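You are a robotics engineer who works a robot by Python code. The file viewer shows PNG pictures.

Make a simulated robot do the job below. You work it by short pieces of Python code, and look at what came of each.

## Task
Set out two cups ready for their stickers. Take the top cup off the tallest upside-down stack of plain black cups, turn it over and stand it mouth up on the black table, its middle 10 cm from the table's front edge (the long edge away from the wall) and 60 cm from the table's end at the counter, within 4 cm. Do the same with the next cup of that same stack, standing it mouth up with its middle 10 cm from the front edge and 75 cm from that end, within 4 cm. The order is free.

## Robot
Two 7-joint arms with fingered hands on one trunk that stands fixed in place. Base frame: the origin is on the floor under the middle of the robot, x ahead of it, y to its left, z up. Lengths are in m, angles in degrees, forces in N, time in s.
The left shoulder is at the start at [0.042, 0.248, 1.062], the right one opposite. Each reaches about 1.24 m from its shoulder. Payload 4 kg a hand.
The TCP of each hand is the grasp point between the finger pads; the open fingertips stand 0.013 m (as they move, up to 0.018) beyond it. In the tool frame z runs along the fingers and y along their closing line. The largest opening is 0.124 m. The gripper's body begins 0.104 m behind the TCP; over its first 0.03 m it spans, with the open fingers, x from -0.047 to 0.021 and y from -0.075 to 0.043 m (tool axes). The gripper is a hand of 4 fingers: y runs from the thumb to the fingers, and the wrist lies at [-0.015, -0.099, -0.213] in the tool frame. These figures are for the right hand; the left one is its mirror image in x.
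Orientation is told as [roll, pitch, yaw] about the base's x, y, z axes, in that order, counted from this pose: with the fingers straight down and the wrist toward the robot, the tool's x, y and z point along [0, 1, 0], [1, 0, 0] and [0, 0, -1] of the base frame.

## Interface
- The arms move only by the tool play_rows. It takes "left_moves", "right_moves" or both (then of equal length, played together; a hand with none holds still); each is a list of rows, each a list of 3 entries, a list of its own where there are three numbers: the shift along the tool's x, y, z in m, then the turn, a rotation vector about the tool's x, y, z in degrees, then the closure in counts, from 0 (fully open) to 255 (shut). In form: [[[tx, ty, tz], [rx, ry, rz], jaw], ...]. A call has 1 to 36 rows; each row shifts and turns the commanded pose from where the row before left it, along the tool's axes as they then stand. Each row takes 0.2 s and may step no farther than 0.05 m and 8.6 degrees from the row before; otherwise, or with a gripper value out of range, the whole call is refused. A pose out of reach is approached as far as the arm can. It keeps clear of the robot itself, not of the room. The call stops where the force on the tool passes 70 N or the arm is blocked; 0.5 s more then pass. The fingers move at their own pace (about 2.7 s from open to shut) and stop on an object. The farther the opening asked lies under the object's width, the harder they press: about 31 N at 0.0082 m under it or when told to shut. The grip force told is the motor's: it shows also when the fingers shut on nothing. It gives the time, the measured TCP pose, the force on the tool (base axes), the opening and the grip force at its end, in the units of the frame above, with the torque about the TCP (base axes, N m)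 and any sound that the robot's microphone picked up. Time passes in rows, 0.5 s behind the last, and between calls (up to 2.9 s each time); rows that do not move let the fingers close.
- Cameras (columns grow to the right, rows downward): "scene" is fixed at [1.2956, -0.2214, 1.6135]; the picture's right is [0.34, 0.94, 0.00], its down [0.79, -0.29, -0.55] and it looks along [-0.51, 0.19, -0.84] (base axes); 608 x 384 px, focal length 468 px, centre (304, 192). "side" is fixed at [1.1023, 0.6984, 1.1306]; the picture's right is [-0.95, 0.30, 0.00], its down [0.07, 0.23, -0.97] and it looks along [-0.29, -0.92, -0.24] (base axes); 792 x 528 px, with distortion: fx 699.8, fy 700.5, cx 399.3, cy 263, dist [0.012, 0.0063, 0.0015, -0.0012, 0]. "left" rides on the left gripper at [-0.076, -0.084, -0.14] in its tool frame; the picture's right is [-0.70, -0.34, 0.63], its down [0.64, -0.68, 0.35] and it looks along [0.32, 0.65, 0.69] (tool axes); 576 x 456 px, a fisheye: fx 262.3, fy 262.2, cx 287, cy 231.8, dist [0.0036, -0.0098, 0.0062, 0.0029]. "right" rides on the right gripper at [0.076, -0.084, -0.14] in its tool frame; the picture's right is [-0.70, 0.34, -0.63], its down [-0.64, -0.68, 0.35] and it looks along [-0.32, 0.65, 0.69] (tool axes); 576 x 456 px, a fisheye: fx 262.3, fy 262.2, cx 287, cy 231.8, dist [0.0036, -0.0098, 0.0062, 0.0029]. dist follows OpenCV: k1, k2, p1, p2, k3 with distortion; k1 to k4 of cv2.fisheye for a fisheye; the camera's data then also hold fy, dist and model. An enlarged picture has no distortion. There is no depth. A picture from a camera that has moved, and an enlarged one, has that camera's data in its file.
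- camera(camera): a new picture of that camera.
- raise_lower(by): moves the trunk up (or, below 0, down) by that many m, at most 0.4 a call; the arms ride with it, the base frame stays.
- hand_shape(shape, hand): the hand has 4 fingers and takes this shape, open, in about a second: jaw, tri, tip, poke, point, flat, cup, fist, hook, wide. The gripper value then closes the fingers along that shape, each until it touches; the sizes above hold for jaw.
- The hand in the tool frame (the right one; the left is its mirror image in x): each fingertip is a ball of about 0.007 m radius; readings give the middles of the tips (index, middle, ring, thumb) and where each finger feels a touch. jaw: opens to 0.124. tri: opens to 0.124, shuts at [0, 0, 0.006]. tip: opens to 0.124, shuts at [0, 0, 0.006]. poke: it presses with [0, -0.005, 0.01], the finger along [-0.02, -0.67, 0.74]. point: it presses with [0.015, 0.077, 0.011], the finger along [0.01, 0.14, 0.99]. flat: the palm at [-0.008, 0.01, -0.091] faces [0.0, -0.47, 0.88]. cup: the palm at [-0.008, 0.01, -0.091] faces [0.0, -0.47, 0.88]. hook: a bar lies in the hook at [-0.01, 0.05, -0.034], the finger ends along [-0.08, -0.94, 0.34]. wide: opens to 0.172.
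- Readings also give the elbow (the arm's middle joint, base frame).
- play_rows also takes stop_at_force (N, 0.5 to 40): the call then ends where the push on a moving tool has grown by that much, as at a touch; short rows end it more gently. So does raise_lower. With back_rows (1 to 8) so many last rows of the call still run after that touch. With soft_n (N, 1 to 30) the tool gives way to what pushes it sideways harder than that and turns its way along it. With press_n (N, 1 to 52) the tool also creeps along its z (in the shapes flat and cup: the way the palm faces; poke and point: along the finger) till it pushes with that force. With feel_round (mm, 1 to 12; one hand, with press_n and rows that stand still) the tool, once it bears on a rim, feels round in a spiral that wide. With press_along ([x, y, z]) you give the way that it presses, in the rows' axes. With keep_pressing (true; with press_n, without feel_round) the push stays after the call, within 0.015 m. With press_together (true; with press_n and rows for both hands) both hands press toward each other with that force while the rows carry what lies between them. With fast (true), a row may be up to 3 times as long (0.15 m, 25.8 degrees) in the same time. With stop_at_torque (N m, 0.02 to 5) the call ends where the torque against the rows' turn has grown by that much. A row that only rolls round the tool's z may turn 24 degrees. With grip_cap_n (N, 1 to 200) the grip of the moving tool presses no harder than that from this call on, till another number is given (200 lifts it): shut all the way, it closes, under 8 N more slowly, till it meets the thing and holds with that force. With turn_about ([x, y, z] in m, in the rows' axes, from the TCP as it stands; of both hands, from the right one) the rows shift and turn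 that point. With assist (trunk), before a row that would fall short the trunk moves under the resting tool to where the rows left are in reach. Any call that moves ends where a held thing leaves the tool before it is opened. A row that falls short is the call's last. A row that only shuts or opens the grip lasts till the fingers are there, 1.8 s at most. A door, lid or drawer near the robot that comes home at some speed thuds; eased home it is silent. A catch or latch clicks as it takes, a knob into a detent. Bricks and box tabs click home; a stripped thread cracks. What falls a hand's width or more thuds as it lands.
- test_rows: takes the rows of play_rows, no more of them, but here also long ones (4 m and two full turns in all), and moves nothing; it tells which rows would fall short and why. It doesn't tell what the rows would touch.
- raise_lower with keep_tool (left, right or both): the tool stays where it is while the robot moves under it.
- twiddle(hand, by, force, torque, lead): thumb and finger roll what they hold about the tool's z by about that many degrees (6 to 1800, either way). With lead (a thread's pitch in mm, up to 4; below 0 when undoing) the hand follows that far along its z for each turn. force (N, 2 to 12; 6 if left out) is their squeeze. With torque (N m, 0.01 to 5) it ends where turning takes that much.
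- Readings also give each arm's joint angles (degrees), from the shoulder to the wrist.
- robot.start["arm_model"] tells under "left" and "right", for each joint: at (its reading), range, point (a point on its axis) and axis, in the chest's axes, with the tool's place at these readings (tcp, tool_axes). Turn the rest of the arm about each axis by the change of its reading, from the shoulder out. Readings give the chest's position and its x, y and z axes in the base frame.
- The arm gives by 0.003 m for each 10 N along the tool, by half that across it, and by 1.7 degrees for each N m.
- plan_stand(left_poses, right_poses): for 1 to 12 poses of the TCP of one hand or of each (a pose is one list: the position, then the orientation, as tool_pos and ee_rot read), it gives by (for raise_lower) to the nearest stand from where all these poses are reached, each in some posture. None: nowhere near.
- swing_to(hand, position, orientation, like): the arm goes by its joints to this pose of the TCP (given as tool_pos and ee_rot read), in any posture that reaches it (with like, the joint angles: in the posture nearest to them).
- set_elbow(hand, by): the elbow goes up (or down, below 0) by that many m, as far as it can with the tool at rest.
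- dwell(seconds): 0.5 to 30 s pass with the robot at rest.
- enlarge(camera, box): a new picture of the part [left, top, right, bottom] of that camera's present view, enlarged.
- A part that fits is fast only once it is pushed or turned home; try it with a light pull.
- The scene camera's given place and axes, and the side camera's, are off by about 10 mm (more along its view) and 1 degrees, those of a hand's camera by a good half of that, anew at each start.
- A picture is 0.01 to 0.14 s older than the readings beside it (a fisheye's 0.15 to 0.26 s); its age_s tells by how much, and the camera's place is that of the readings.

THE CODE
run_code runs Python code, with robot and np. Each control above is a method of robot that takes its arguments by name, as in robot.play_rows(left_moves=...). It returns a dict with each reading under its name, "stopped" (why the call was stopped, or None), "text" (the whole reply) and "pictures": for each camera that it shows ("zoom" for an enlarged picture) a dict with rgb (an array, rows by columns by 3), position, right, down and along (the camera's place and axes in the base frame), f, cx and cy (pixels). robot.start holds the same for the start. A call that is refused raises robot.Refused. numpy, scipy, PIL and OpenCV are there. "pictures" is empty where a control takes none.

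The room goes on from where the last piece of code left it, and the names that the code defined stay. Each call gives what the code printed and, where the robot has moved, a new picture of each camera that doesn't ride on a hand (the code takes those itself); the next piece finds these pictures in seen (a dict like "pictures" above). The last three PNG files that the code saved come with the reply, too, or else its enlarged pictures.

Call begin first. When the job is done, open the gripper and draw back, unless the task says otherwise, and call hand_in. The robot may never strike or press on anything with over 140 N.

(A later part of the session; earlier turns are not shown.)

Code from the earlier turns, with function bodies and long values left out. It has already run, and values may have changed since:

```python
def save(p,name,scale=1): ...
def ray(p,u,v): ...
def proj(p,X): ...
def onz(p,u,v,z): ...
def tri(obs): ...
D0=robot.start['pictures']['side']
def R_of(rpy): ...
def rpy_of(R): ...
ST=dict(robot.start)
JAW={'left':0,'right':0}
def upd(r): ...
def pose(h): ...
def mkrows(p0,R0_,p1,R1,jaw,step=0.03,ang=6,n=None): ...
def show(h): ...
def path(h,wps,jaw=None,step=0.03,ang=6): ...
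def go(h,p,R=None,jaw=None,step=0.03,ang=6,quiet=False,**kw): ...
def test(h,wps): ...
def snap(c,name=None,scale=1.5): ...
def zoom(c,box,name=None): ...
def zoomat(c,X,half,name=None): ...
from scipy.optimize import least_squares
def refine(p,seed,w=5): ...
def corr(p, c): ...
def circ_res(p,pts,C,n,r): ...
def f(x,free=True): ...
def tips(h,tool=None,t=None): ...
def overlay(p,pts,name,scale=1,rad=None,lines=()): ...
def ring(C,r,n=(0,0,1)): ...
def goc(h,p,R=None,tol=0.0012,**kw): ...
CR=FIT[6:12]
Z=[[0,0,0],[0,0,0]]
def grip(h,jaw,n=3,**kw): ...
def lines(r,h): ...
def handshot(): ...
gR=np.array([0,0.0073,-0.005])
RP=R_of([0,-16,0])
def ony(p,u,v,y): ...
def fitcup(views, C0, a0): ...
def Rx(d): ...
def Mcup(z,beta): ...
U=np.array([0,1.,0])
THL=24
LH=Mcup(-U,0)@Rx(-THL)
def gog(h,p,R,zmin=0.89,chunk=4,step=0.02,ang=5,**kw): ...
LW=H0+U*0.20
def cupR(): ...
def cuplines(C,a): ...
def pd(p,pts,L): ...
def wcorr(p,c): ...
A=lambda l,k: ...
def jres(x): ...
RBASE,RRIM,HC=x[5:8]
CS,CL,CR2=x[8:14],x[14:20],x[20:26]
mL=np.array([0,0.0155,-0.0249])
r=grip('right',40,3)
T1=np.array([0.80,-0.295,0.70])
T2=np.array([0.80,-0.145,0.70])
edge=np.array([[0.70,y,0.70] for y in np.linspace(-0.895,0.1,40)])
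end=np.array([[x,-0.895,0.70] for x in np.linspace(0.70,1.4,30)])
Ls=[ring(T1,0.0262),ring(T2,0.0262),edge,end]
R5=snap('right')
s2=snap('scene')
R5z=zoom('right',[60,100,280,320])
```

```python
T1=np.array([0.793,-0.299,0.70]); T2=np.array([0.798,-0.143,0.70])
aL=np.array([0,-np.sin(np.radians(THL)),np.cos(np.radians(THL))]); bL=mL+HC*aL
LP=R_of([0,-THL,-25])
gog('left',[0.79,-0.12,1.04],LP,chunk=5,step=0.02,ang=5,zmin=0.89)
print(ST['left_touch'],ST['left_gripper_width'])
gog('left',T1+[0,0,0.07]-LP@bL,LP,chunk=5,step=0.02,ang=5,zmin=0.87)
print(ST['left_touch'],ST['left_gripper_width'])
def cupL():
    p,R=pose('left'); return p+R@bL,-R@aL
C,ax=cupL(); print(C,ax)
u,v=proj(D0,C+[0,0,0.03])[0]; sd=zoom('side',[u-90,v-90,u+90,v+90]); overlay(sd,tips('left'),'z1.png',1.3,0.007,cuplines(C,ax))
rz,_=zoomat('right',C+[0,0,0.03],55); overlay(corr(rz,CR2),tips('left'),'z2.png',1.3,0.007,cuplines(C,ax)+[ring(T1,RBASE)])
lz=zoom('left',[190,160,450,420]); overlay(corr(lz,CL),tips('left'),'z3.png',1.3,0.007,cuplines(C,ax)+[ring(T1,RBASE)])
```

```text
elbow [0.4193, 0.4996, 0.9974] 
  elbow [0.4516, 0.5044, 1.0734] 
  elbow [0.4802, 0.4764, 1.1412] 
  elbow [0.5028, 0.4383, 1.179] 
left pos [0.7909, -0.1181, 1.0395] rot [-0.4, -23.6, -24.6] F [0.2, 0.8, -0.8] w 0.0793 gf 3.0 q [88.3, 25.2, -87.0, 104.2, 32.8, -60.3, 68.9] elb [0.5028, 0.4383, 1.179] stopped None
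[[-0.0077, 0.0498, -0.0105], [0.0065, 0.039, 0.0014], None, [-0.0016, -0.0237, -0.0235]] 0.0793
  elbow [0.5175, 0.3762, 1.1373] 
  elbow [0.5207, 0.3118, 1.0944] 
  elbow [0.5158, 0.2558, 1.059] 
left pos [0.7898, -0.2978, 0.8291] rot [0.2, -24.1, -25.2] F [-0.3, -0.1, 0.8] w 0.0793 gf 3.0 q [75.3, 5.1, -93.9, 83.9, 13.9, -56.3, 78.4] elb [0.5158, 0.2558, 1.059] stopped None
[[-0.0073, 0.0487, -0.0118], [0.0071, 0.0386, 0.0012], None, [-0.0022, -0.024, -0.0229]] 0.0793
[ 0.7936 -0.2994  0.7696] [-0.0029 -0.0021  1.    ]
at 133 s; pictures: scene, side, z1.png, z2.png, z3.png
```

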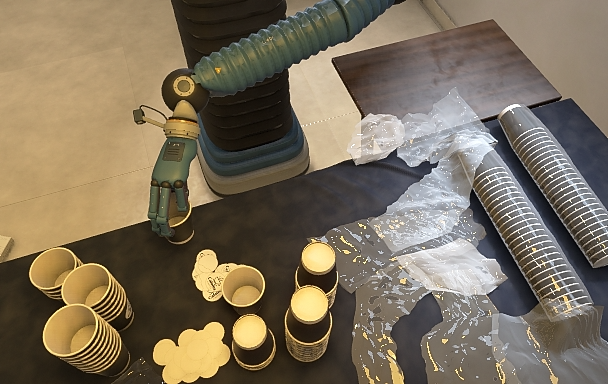

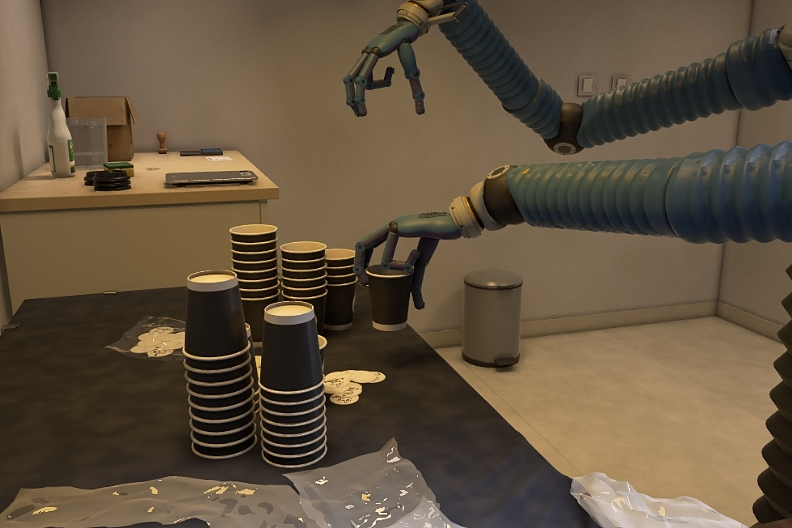

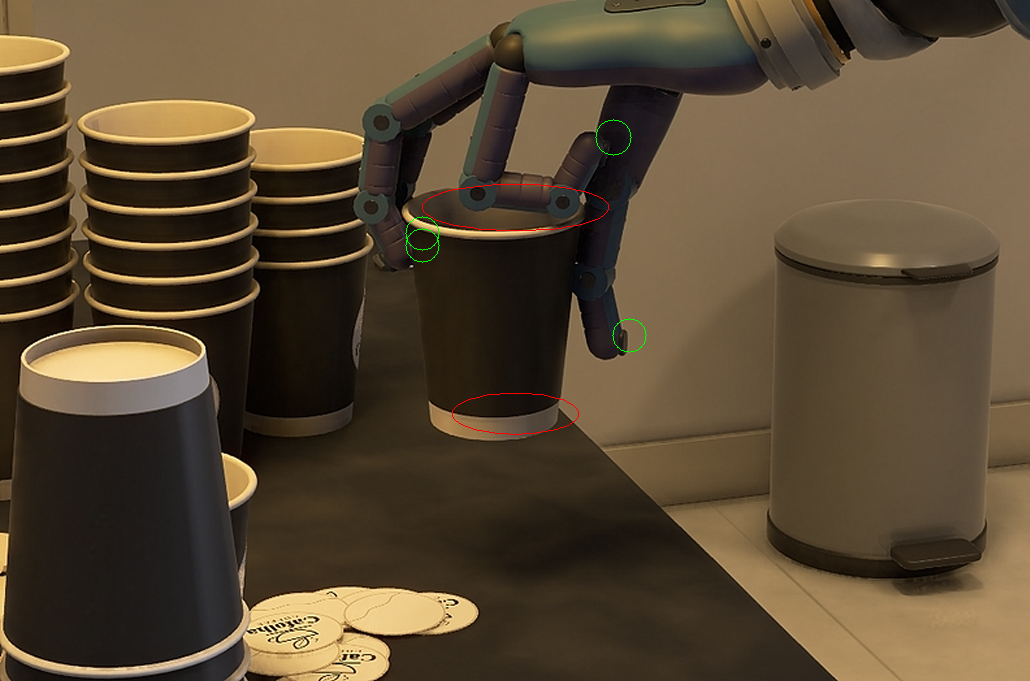

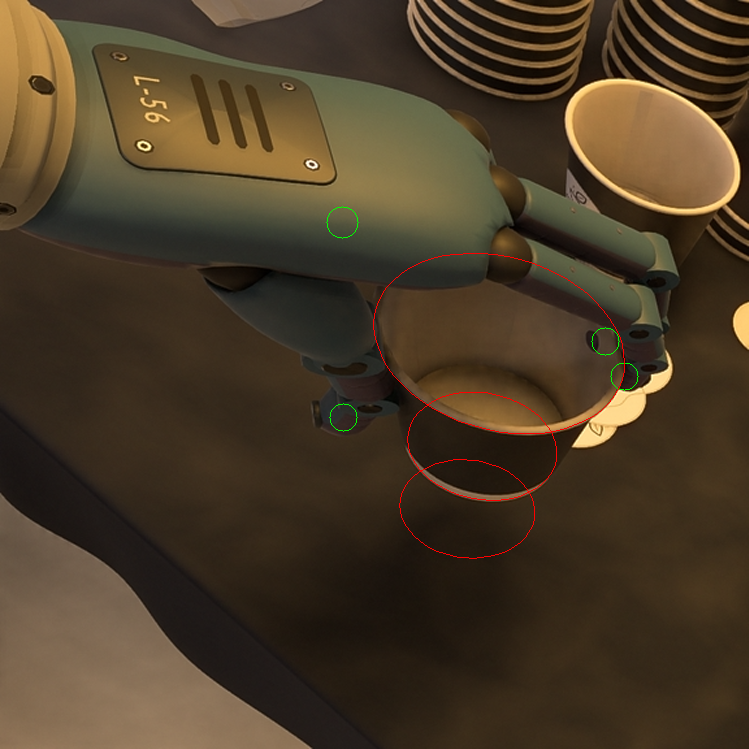

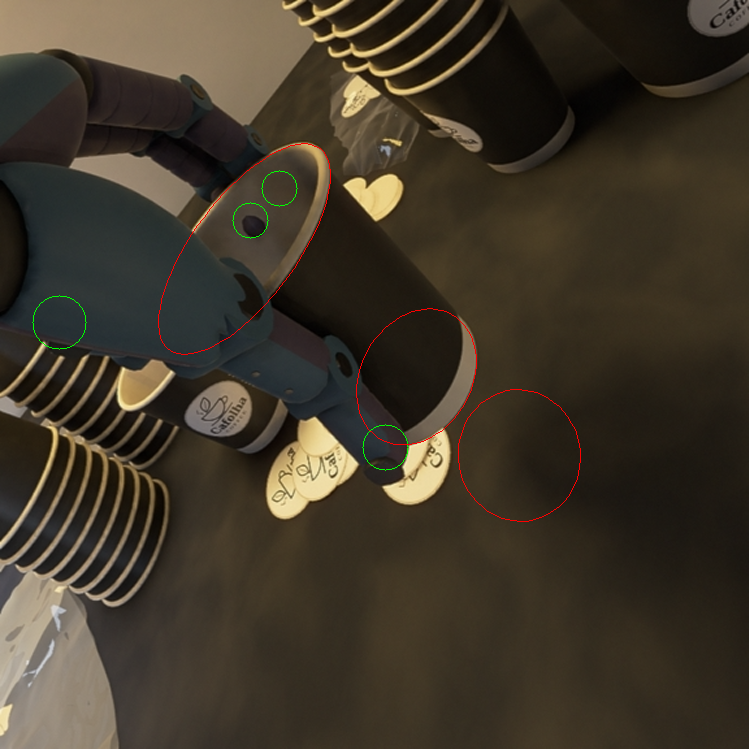

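```python
goc('left',T1+[0,0,0.018]-LP@bL,LP,step=0.01,stop_at_force=2.5)
print(cupL())
r=go('left',T1+[0,0,-0.006]-LP@bL,LP,step=0.0015,stop_at_force=1.5); lines(r,'left')
print(cupL())
r=upd(robot.dwell(seconds=0.6)); lines(r,'left')
C,ax=cupL()
u,v=proj(D0,C+[0,0,0.04])[0]; sd=zoom('side',[u-80,v-70,u+80,v+70],'z1.png')
lz=zoom('left',[190,160,450,420]); overlay(corr(lz,CL),tips('left'),'z3.png',1.3,0.007,cuplines(C,ax)+[ring(T1,RBASE)])
```

```text
left pos [0.7898, -0.2973, 0.7773] rot [0.3, -24.2, -25.3] F [0.8, 0.0, -0.4] w 0.0793 gf 3.5 q [72.0, 4.4, -95.1, 80.9, 9.8, -53.9, 80.3] elb [0.5062, 0.2511, 1.0266] stopped None
(array([ 0.7938, -0.2988,  0.7178]), array([-0.0052, -0.0028,  1.    ]))
left pos [0.7897, -0.2962, 0.7575] rot [0.0, -24.0, -24.8] F [0.7, -0.4, 0.9] w 0.0771 gf 3.1 q [70.1, 4.1, -95.0, 79.5, 8.0, -53.1, 80.8] elb [0.5012, 0.2502, 1.0116] stopped stopped in row 16 (left hand): the force on the tool changed by as much as was asked; the commanded pose now lies on the row's line, as far along as the tool got
time: 141.8
left_tool_pos: [0.7897, -0.2962, 0.7575]
left_ee_rot: [0.0, -24.0, -24.8]
left_ft_force: [0.7, -0.4, 0.9]
left_ft_torque: [0.04, 0.0, 0.01]
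left_gripper_width: 0.0771
left_gripper_force: 3.1
left_shape: tri
left_fingertips: [[-0.0091, 0.0455, 0.0048], [0.0091, 0.0416, 0.0051], [0.0238, -0.0084, -0.0745], [0.0003, -0.048, 0.0049]]
left_touch: [[-0.0098, 0.0502, -0.0177], [0.0087, 0.0383, 0.0023], -, [-0.0025, -0.0238, -0.0216]]
left_joint angles: [70.1, 4.1, -95.0, 79.5, 8.0, -53.1, 80.8]
left_elbow: [0.5012, 0.2502, 1.0116]
left joints allow a turn about the tool's z of: [150.0, -120.0]
stops so far: 1
stopped in row 16 (left hand): the force on the tool changed by as much as was asked; the commanded pose now lies on the row's line, as far along as the tool got
(array([ 0.7934, -0.2979,  0.698 ]), array([ 0., -0.,  1.]))
time: 142.4
left_tool_pos: [0.7897, -0.2962, 0.7576]
left_ee_rot: [0.0, -24.0, -24.8]
left_ft_force: [-0.6, 0.5, 1.6]
left_mean force: [0.27, 0.15, 0.99]
left_ft_torque: [0.03, 0.0, 0.01]
left_gripper_width: 0.077
left_gripper_force: 2.7
left_shape: tri
left_fingertips: [[-0.0091, 0.0455, 0.0048], [0.0091, 0.0416, 0.0051], [0.0238, -0.0084, -0.0745], [0.0003, -0.048, 0.0049]]
left_touch: [[-0.0107, 0.0494, -0.0182], [0.0093, 0.0376, 0.0027], -, [-0.003, -0.0235, -0.0206]]
left_joint angles: [70.1, 4.1, -95.0, 79.5, 8.0, -53.1, 80.8]
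left_elbow: [0.5012, 0.2502, 1.0116]
stops so far: 1
at 143 s; pictures: scene, side, z1.png, z3.png
```

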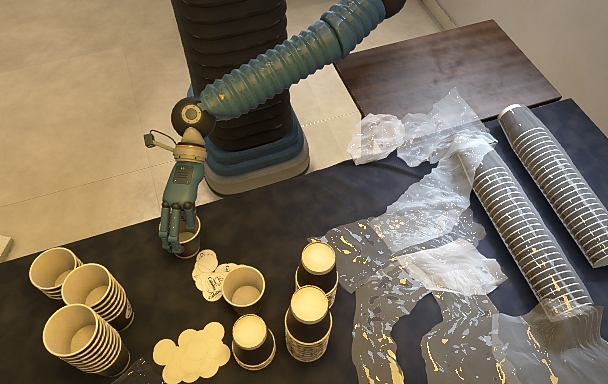

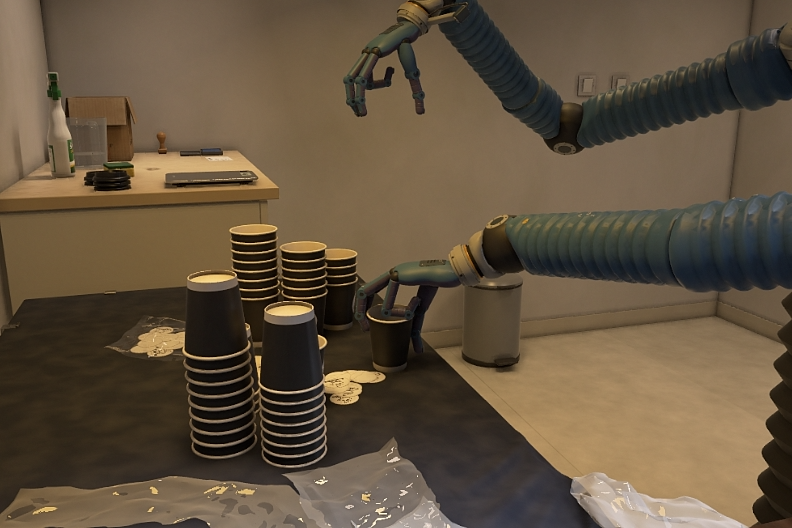

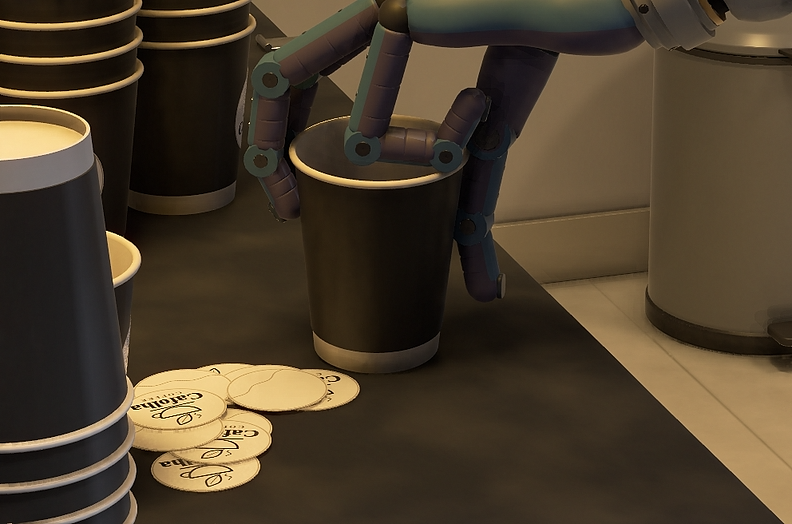

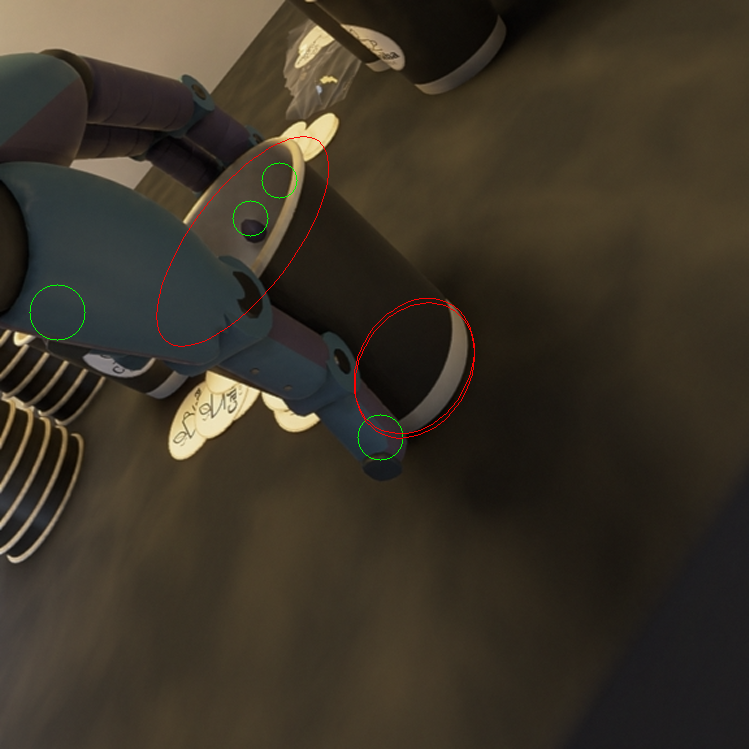

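```python
def release_left():
    p,R=pose('left'); up=R.T@np.array([0,0,1.])
    rows=[[(up*0.0015).tolist(),[0,0,0],255],[(up*0.0005).tolist(),[0,0,0],50],[(up*0.002).tolist(),[0,0,0],50],[(up*0.003).tolist(),[0,0,0],50],[(up*0.003).tolist(),[0,0,0],50],Z+[10]]
    JAW['left']=10
    return upd(robot.play_rows(left_moves=rows))
r=release_left(); lines(r,'left')
sd=zoom('side',[u-80,v-70,u+80,v+70],'z1.png')
lz=zoom('left',[190,160,450,420],'z2.png')
```

```text
time: 148.1
left_tool_pos: [0.7887, -0.2965, 0.7663]
left_ee_rot: [0.0, -24.1, -24.8]
left_ft_force: [-0.6, -0.4, -0.2]
left_ft_torque: [-0.03, -0.02, 0.02]
left_gripper_width: 0.1152
left_gripper_force: 0.1
left_shape: tri
left_fingertips: [[-0.0095, 0.0668, 0.0051], [0.0085, 0.0675, 0.0046], [0.024, -0.0094, -0.0669], [0.0002, -0.0669, 0.0019]]
left_joint angles: [70.6, 4.3, -94.6, 80.2, 8.7, -53.7, 80.2]
left_elbow: [0.503, 0.2486, 1.0157]
left joints allow a turn about the tool's z of: [150.0, -120.0]
stops so far: 1
at 149 s; pictures: scene, side, z1.png, z2.png
```

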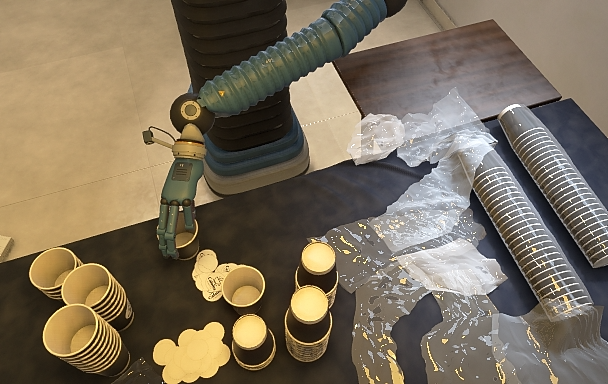

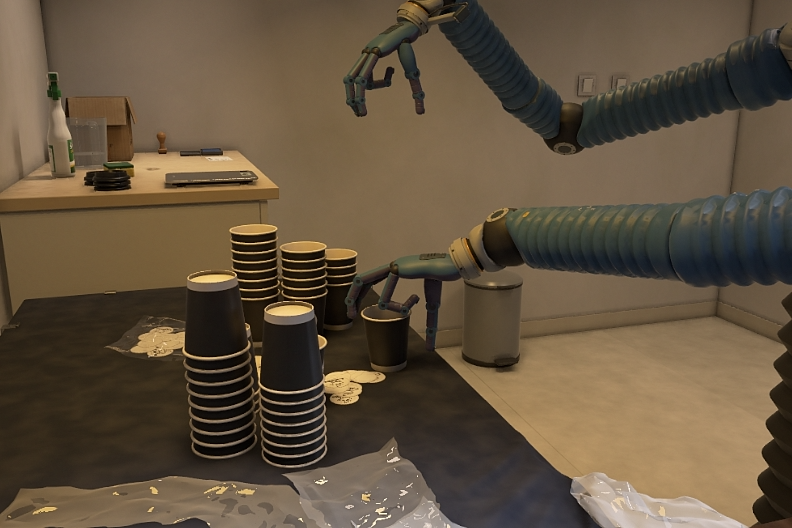

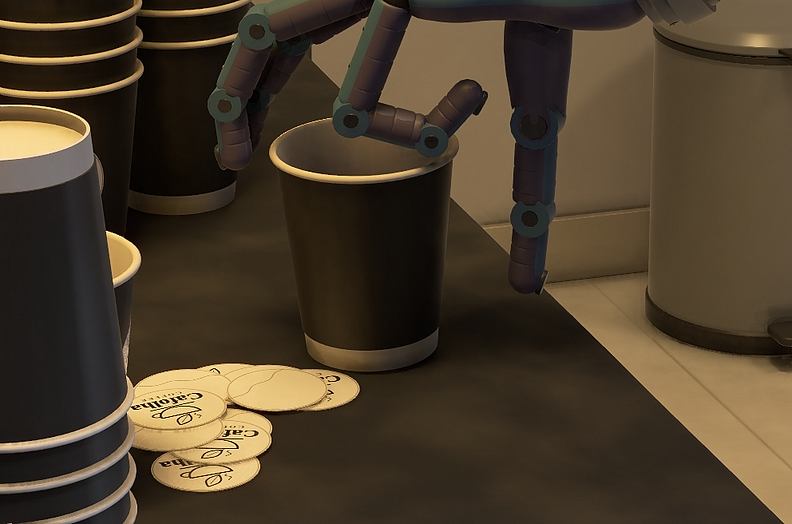

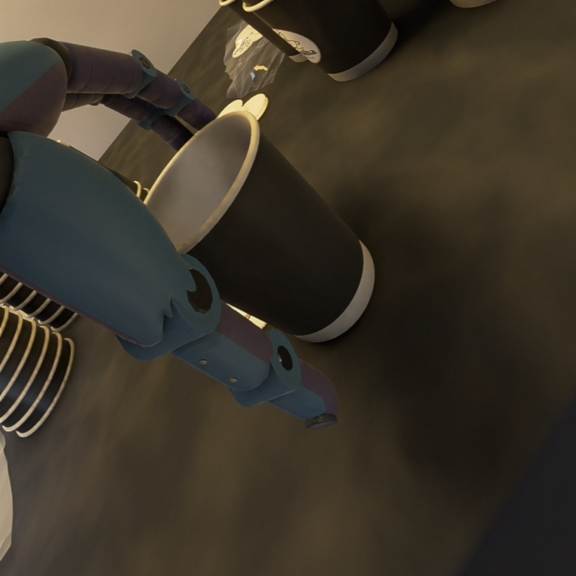

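```python
p,R=pose('left')
go('left',p+[0,0,0.02],R,step=0.005)
sd=zoom('side',[u-80,v-70,u+80,v+70],'z1.png')
go('left',p+[0,0,0.15],R,step=0.015)
sd=zoom('side',[u-80,v-70,u+80,v+70],'z2.png')
lz,_=zoomat('left',T1+[0,0,0.04],70); overlay(corr(lz,CL),[],'z3.png',1.3,0.007,cuplines(T1+[0,0,0.002],np.array([0,0,1.])))
```

```text
left pos [0.7888, -0.2962, 0.7859] rot [0.0, -24.1, -24.8] F [-0.1, 0.1, 0.6] w 0.1152 gf 0.0 q [71.5, 4.6, -93.7, 81.5, 10.1, -54.7, 79.1] elb [0.5051, 0.254, 1.0239] stopped None
left pos [0.7894, -0.2965, 0.9158] rot [0.0, -24.1, -24.8] F [-0.2, -0.2, 1.0] w 0.1152 gf 0.0 q [79.8, 6.0, -89.9, 87.6, 20.3, -60.5, 74.5] elb [0.5244, 0.2687, 1.0986] stopped None
at 155 s; pictures: scene, side, z1.png, z2.png, z3.png
```

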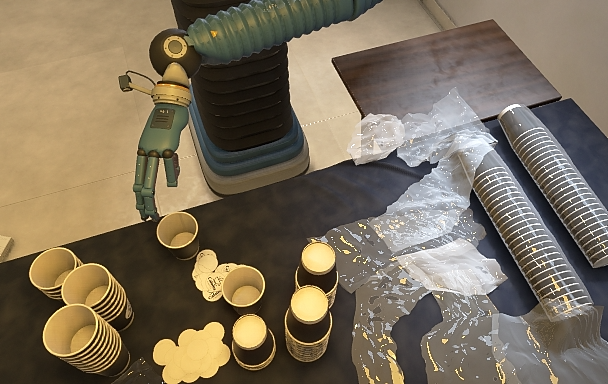

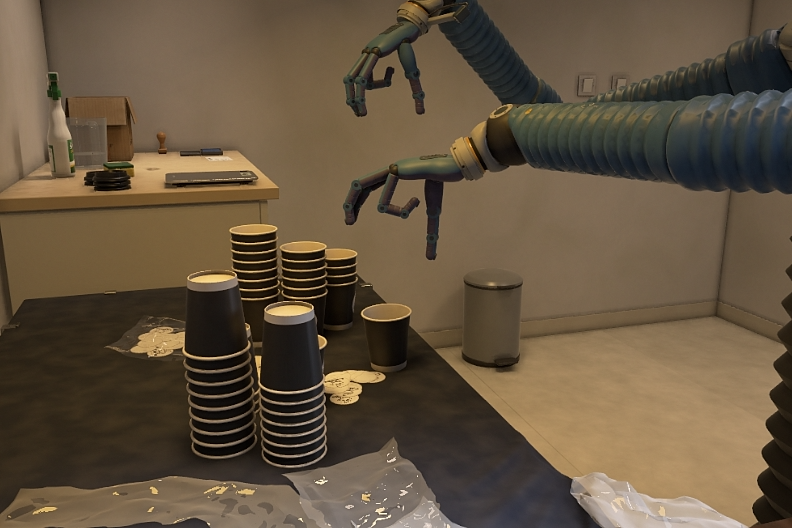

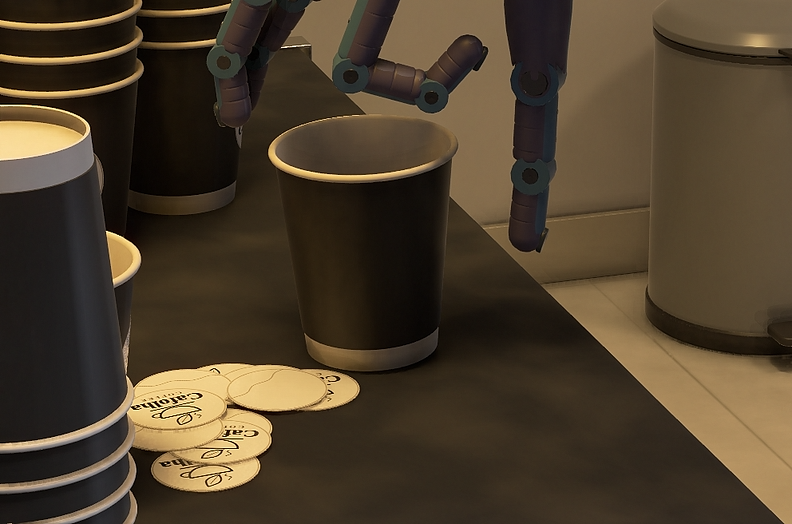

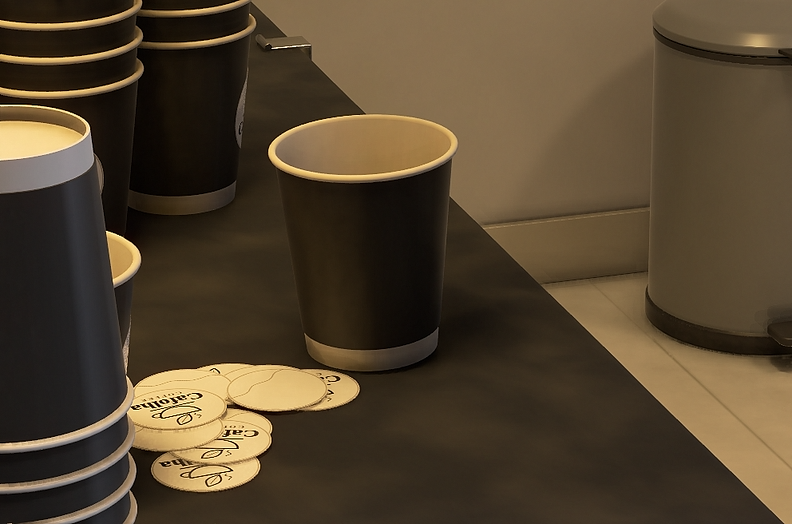

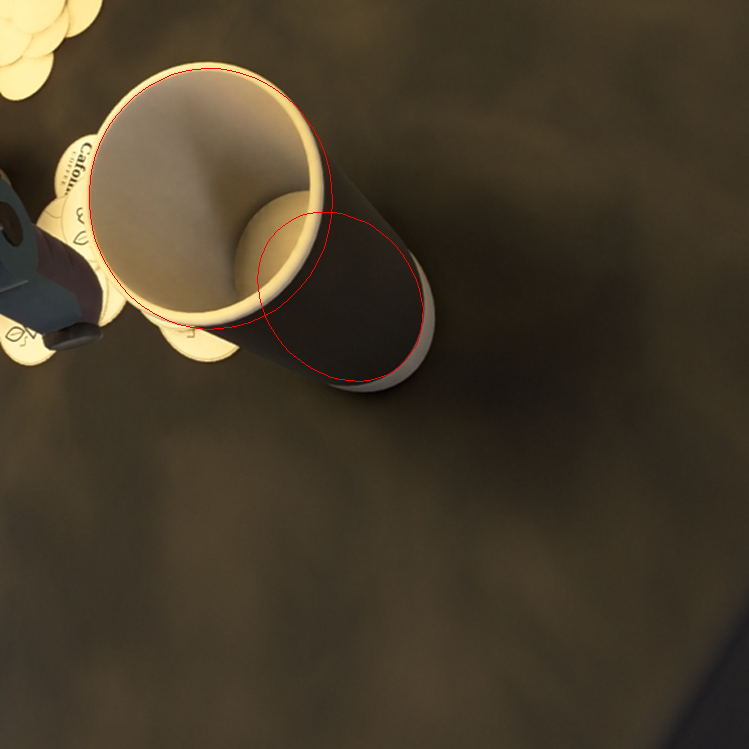

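```python
go('left',[0.78,-0.10,1.0],LP,step=0.025)
lz1,_=zoomat('left',T1+[0,0,0.04],45); overlay(corr(lz1,CL),[],'z1.png',1.3,0.007,cuplines(T1+[0,0,0.002],np.array([0,0,1.])))
rz1,_=zoomat('right',T1+[0,0,0.04],40); overlay(corr(rz1,CR2),[],'z2.png',1.3,0.007,cuplines(T1+[0,0,0.002],np.array([0,0,1.])))
sz1=zoom('scene',[130,195,280,325]); overlay(wcorr(sz1,CS),[],'z3.png',1.6,0.007,cuplines(T1+[0,0,0.002],np.array([0,0,1.])))
```

```text
left pos [0.7802, -0.0987, 1.0012] rot [-0.1, -24.1, -24.8] F [-0.4, 0.3, 0.0] w 0.1152 gf 0.1 q [84.6, 27.5, -87.0, 106.5, 28.5, -59.7, 69.4] elb [0.4926, 0.4565, 1.1523] stopped None
at 160 s; pictures: scene, side, z1.png, z2.png, z3.png
```

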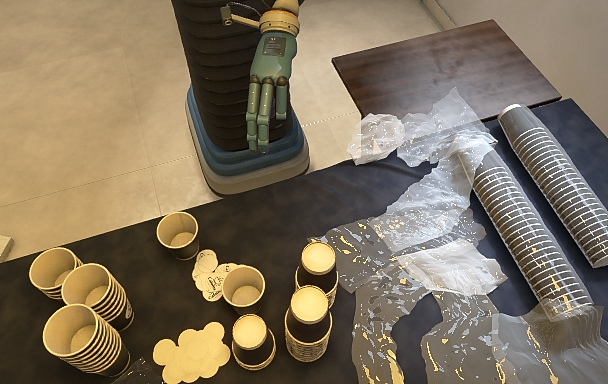

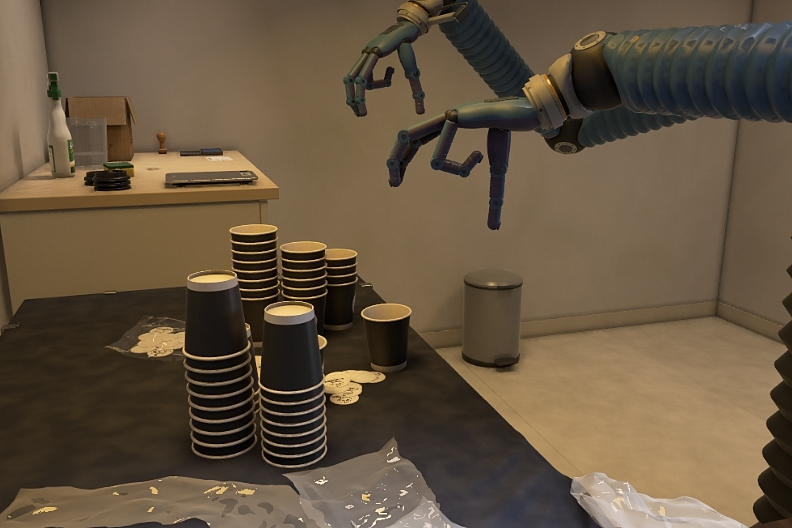

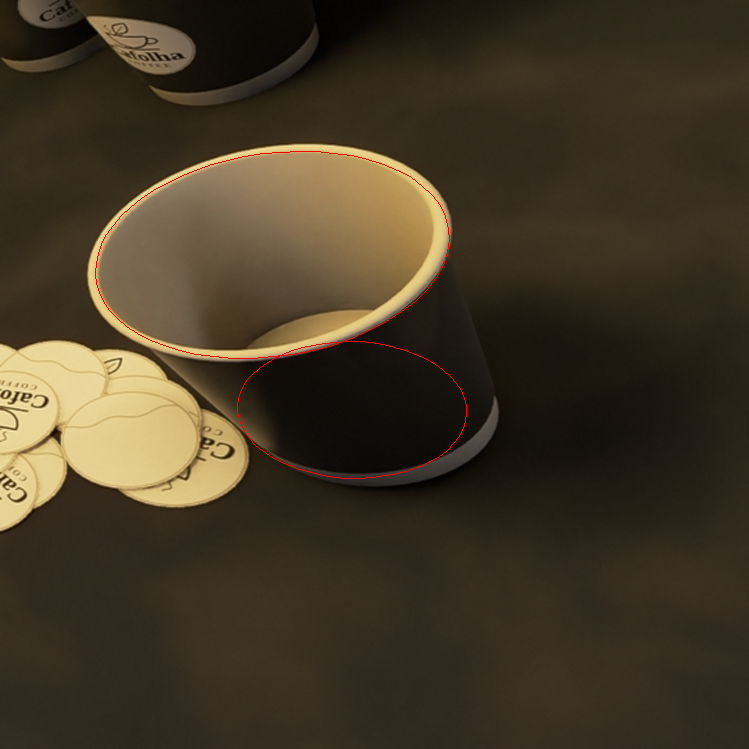

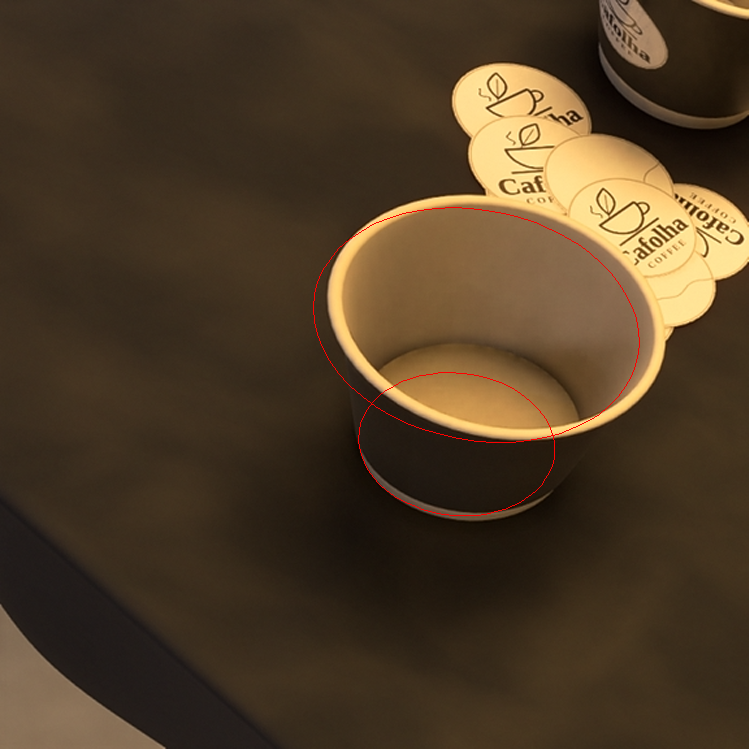

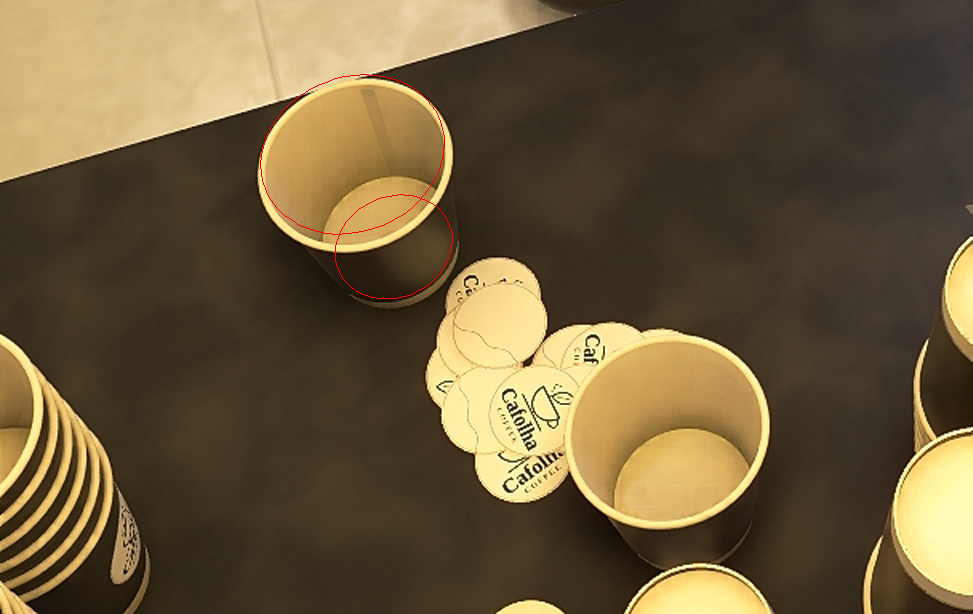

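```python
RBASE,RRIM,HC=0.0283,0.0389,0.0893
def fit1(views,C0):
    def res(x):
        C=x[:3]; a=np.array([x[3],x[4],1]); a/=np.linalg.norm(a); o=[]
        for p,bp,rp in views:
            if len(bp): o.append(pd(p,bp,ring(C,RBASE,a)))
            if len(rp): o.append(pd(p,rp,ring(C+HC*a,RRIM,a)))
        return np.concatenate(o)
    s=least_squares(res,np.r_[C0,0,0],x_scale=0.01,loss='soft_l1'); print(s.x[:3],'tilt deg',np.degrees(s.x[3:]),'rms',np.sqrt(np.mean(s.fun**2)))
    return s.x
vl=(corr(lz1,CL),A([(498,410),(485,448),(440,477),(380,487),(310,478),(275,460)],1.3),A([(94,275),(130,203),(220,157),(310,148),(400,170),(443,225),(410,297),(320,345),(230,356),(140,335)],1.3))
vr=(corr(rz1,CR2),A([(365,466),(395,499),(470,521),(520,511),(550,491)],1.3),A([(334,297),(370,228),(465,200),(570,220),(640,280),(659,340),(620,410),(530,435),(430,412),(360,360)],1.3))
vs=(wcorr(sz1,CS),A([(352,297),(390,308),(430,293),(458,250)],1.6),A([(263,178),(290,115),(365,81),(425,100),(449,155),(420,220),(345,249),(290,229)],1.6))
vd=(sd,[(308,352),(330,367),(375,372),(420,362),(437,345)],[(271,153),(300,128),(365,116),(430,124),(455,143),(425,168),(355,180),(295,171)])
for nm,v_ in(('left',[vl]),('right',[vr]),('scene',[vs]),('side',[vd]),('l+r',[vl,vr])):
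    print(nm); x=fit1(v_,T1)
print('single cup, scene'); fit1([(wcorr(sz1,CS),A([(640,560),(715,565),(745,537)],1.6),A([(569,440),(595,372),(670,338),(740,362),(766,422),(735,495),(660,525),(595,500)],1.6))],[0.95,-0.21,0.70])
zz=zoom('side',[355,335,425,380],'z1.png')
```

```text
left
[ 0.7888 -0.2999  0.7007] tilt deg [3.5984 0.078 ] rms 1.453545635704732
right
[ 0.7941 -0.3     0.7023] tilt deg [3.0602 0.0465] rms 0.7416047050756287
scene
[ 0.793  -0.2991  0.6981] tilt deg [2.4851 0.4291] rms 0.5250152174188252
side
[ 0.8019 -0.3075  0.6989] tilt deg [2.5051 0.7442] rms 0.6497989603315127
l+r
[ 0.7892 -0.2997  0.7009] tilt deg [ 4.7582 -0.1778] rms 5.74451855191892
single cup, scene
[ 0.9548 -0.209   0.6976] tilt deg [-0.4704  0.3783] rms 0.37616584182730756
at 162 s; pictures: z1.png
```

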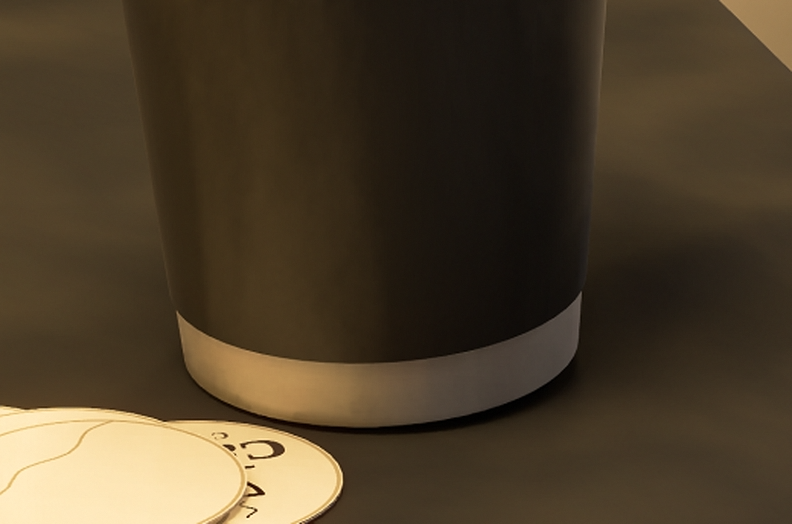

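```python
JAW['left']=0
go('left',[0.80,0.05,1.16],LP,step=0.03)
gog('left',LW+[0,0.05,0.02],LH,chunk=3,step=0.02,ang=5,zmin=0.93)
JAW['right']=60
go('right',[0.88,-0.30,1.08],[0,-10,5],step=0.03)
G2=np.array([1.0685,-0.1222,0.898]); P2=G2-RP@gR
goc('right',P2+[0,0,0.085],RP)
zt,_=zoomat('right',[1.068,-0.122,0.92],60,'z1.png')
a=zoom('side',[130,190,330,390],'z2.png')
```

```text
left pos [0.801, 0.0501, 1.1587] rot [-0.1, -23.6, -24.8] F [0.0, -0.1, -0.3] w 0.1152 gf 0.1 q [96.4, 41.5, -82.8, 108.5, 50.6, -55.8, 54.4] elb [0.4311, 0.565, 1.2438] stopped None
  elbow [0.4103, 0.5923, 1.2124] 
  elbow [0.3889, 0.6133, 1.1806] 
  elbow [0.3674, 0.6319, 1.1464] 
  elbow [0.3493, 0.6368, 1.1068] 
  elbow [0.3328, 0.6367, 1.0578] 
  elbow [0.3176, 0.622, 1.0011] 
  elbow [0.3077, 0.6106, 0.979] 
left pos [0.8218, 0.1503, 1.1603] rot [-90.1, 0.0, 23.9] F [-0.7, 0.3, -0.7] w 0.1152 gf 0.1 q [49.6, 47.2, -41.2, 110.9, 26.8, -28.2, 127.6] elb [0.3077, 0.6106, 0.979] stopped None
right pos [0.8817, -0.2986, 1.0799] rot [0.1, -10.1, 5.1] F [0.2, -0.6, -0.2] w 0.0973 gf 0.1 q [60.9, 36.3, -33.2, 94.5, 40.0, -83.3, 25.5] elb [0.4017, -0.5382, 1.0163] stopped None
right pos [1.0621, -0.1227, 0.9761] rot [0.1, -16.0, 0.0] F [-0.2, -0.3, -0.8] w 0.0973 gf 0.0 q [66.9, 13.7, -42.3, 62.7, 20.2, -63.7, 31.9] elb [0.4886, -0.3498, 1.0137] stopped None
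at 181 s; pictures: scene, side, z1.png, z2.png
```

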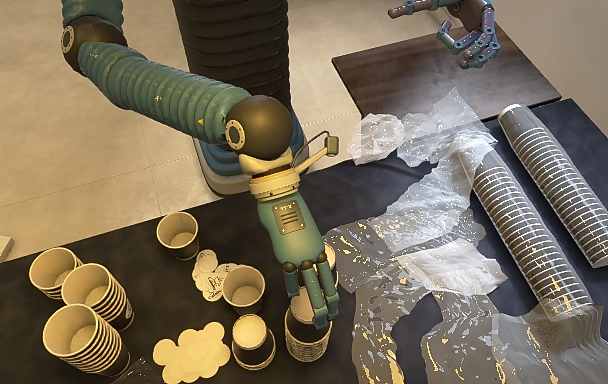

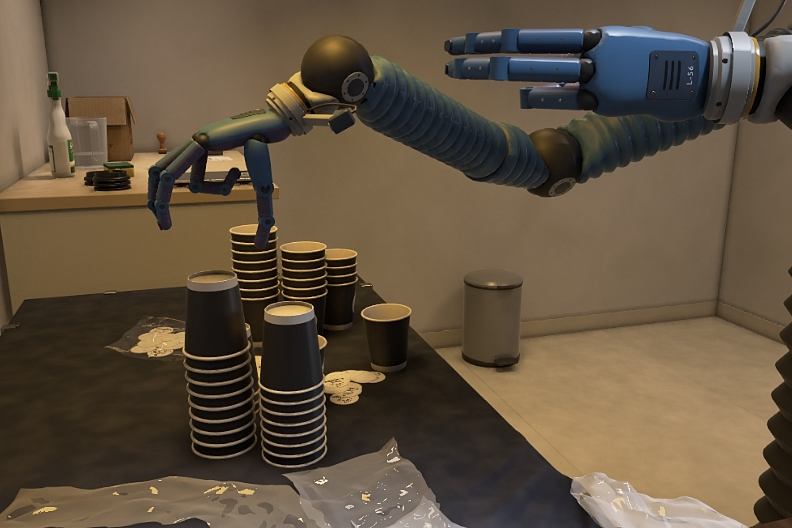

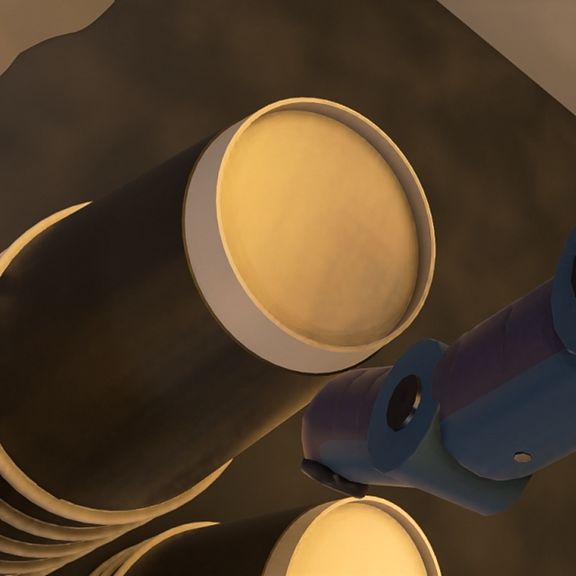

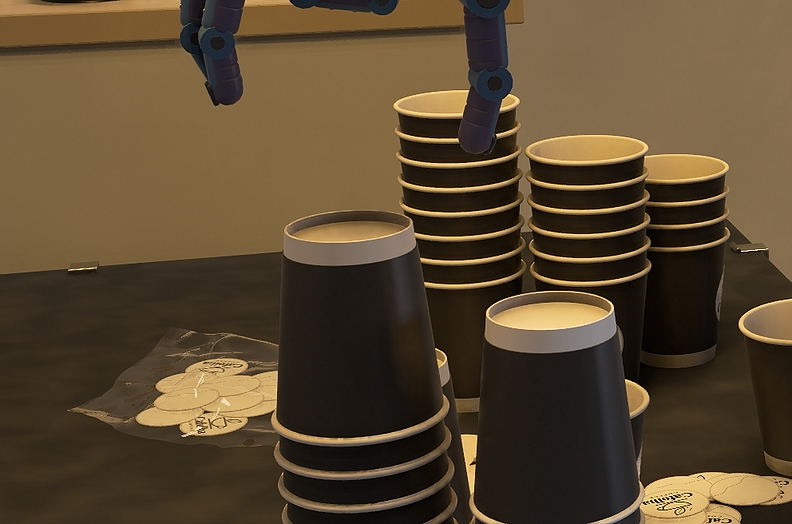

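```python
e=refine(zt,[(216,195),(240,125),(303,97),(375,124),(425,200),(435,258),(405,330),(345,352),(275,328),(230,262)],4)
s=least_squares(lambda x:circ_res(corr(zt,CR),e,x,np.array([0,0,1.]),0.0283)/0.001,[1.068,-0.122,0.92],x_scale=0.01,loss='soft_l1'); print(s.x)
s2_=least_squares(lambda x:circ_res(corr(zt,CR),e,np.r_[x,0.9205],np.array([0,0,1.]),0.0283)/0.001,[1.068,-0.122],x_scale=0.01,loss='soft_l1'); print(s2_.x)
G2=np.array([1.0685,float(np.clip(s2_.x[1],-0.125,-0.119)),0.898]); P2=G2-RP@gR
goc('right',P2,RP,step=0.01,stop_at_force=3)
grip('right',85,2); show('right')
a=zoom('side',[130,190,330,390],'z1.png')
b=zoom('right',[160,170,400,410],'z2.png')
```

```text
[ 1.0691 -0.1224  0.919 ]
[ 1.0679 -0.1218]
right pos [1.0628, -0.1211, 0.8921] rot [0.1, -16.0, 0.0] F [-0.6, -0.3, 0.5] w 0.0973 gf 0.0 q [62.8, 13.2, -43.5, 60.1, 17.7, -57.7, 33.5] elb [0.4765, -0.344, 0.9803] stopped None
right pos [1.0628, -0.1209, 0.8924] rot [0.1, -16.0, 0.0] F [-0.4, 0.2, 0.4] w 0.0839 gf 0.0 q [62.8, 13.2, -43.5, 60.1, 17.7, -57.7, 33.5] elb [0.4765, -0.344, 0.9803] stopped None
at 189 s; pictures: scene, side, z1.png, z2.png
```

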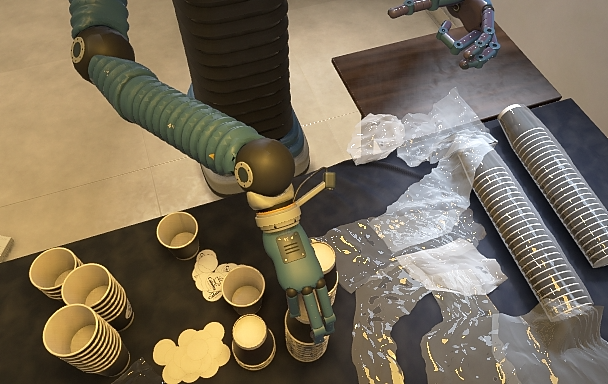

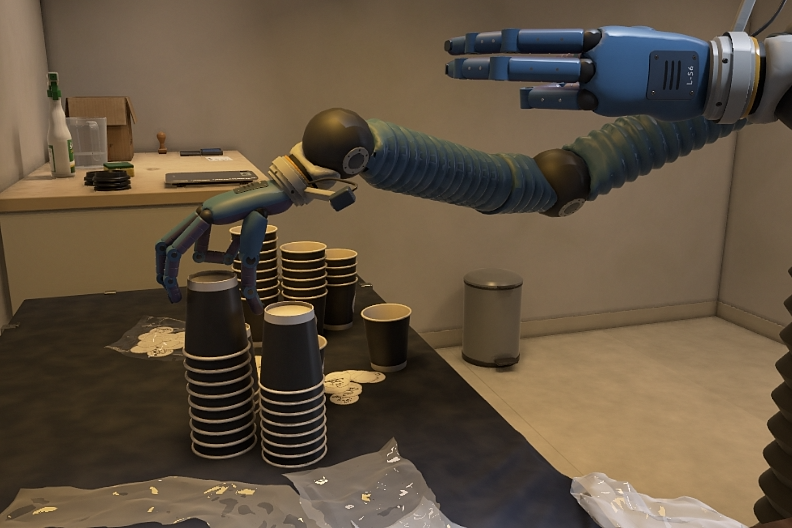

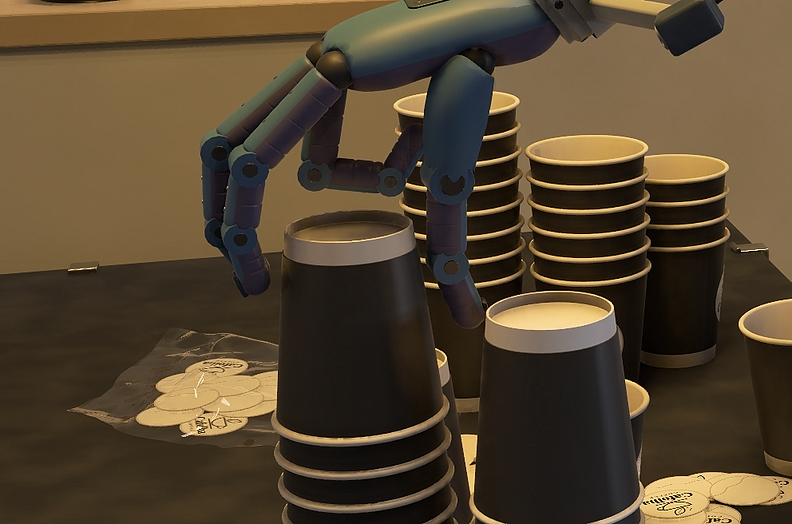

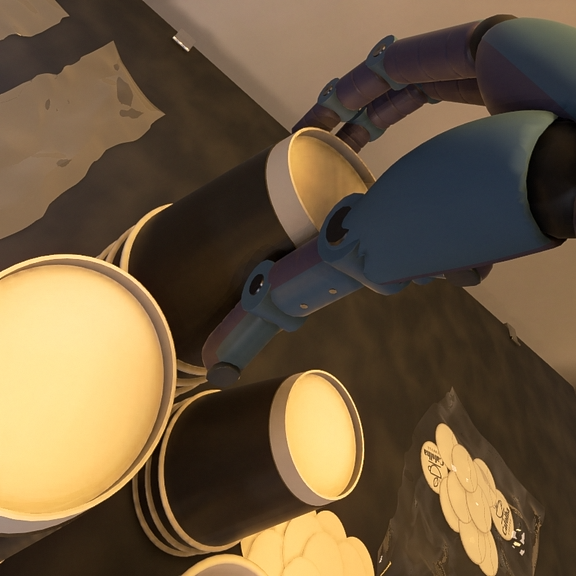

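```python
r=grip('right',255,6,grip_cap_n=4); print(ST['right_touch'],ST['right_gripper_width'],ST['right_gripper_force'])
p,R=pose('right')
r=go('right',p+[0.0003,0,0.015],R,step=0.003); print(ST['right_touch'])
a=zoom('side',[110,200,350,480],'z2.png')
```

```text
[[0.0064, 0.0351, 0.0036], [-0.0093, 0.0367, 0.0026], None, [0.0034, -0.0206, -0.0131]] 0.0692 3.8
right pos [1.0644, -0.1212, 0.904] rot [0.1, -16.1, 0.0] F [-0.2, 1.0, 0.0] w 0.0644 gf 3.7 q [63.5, 13.3, -43.2, 60.5, 18.1, -58.7, 33.2] elb [0.4801, -0.3426, 0.9876] stopped None
[[0.0073, 0.0329, 0.0038], [-0.0093, 0.034, 0.0042], None, [0.0029, -0.0202, -0.0135]]
at 195 s; pictures: scene, side, z2.png
```

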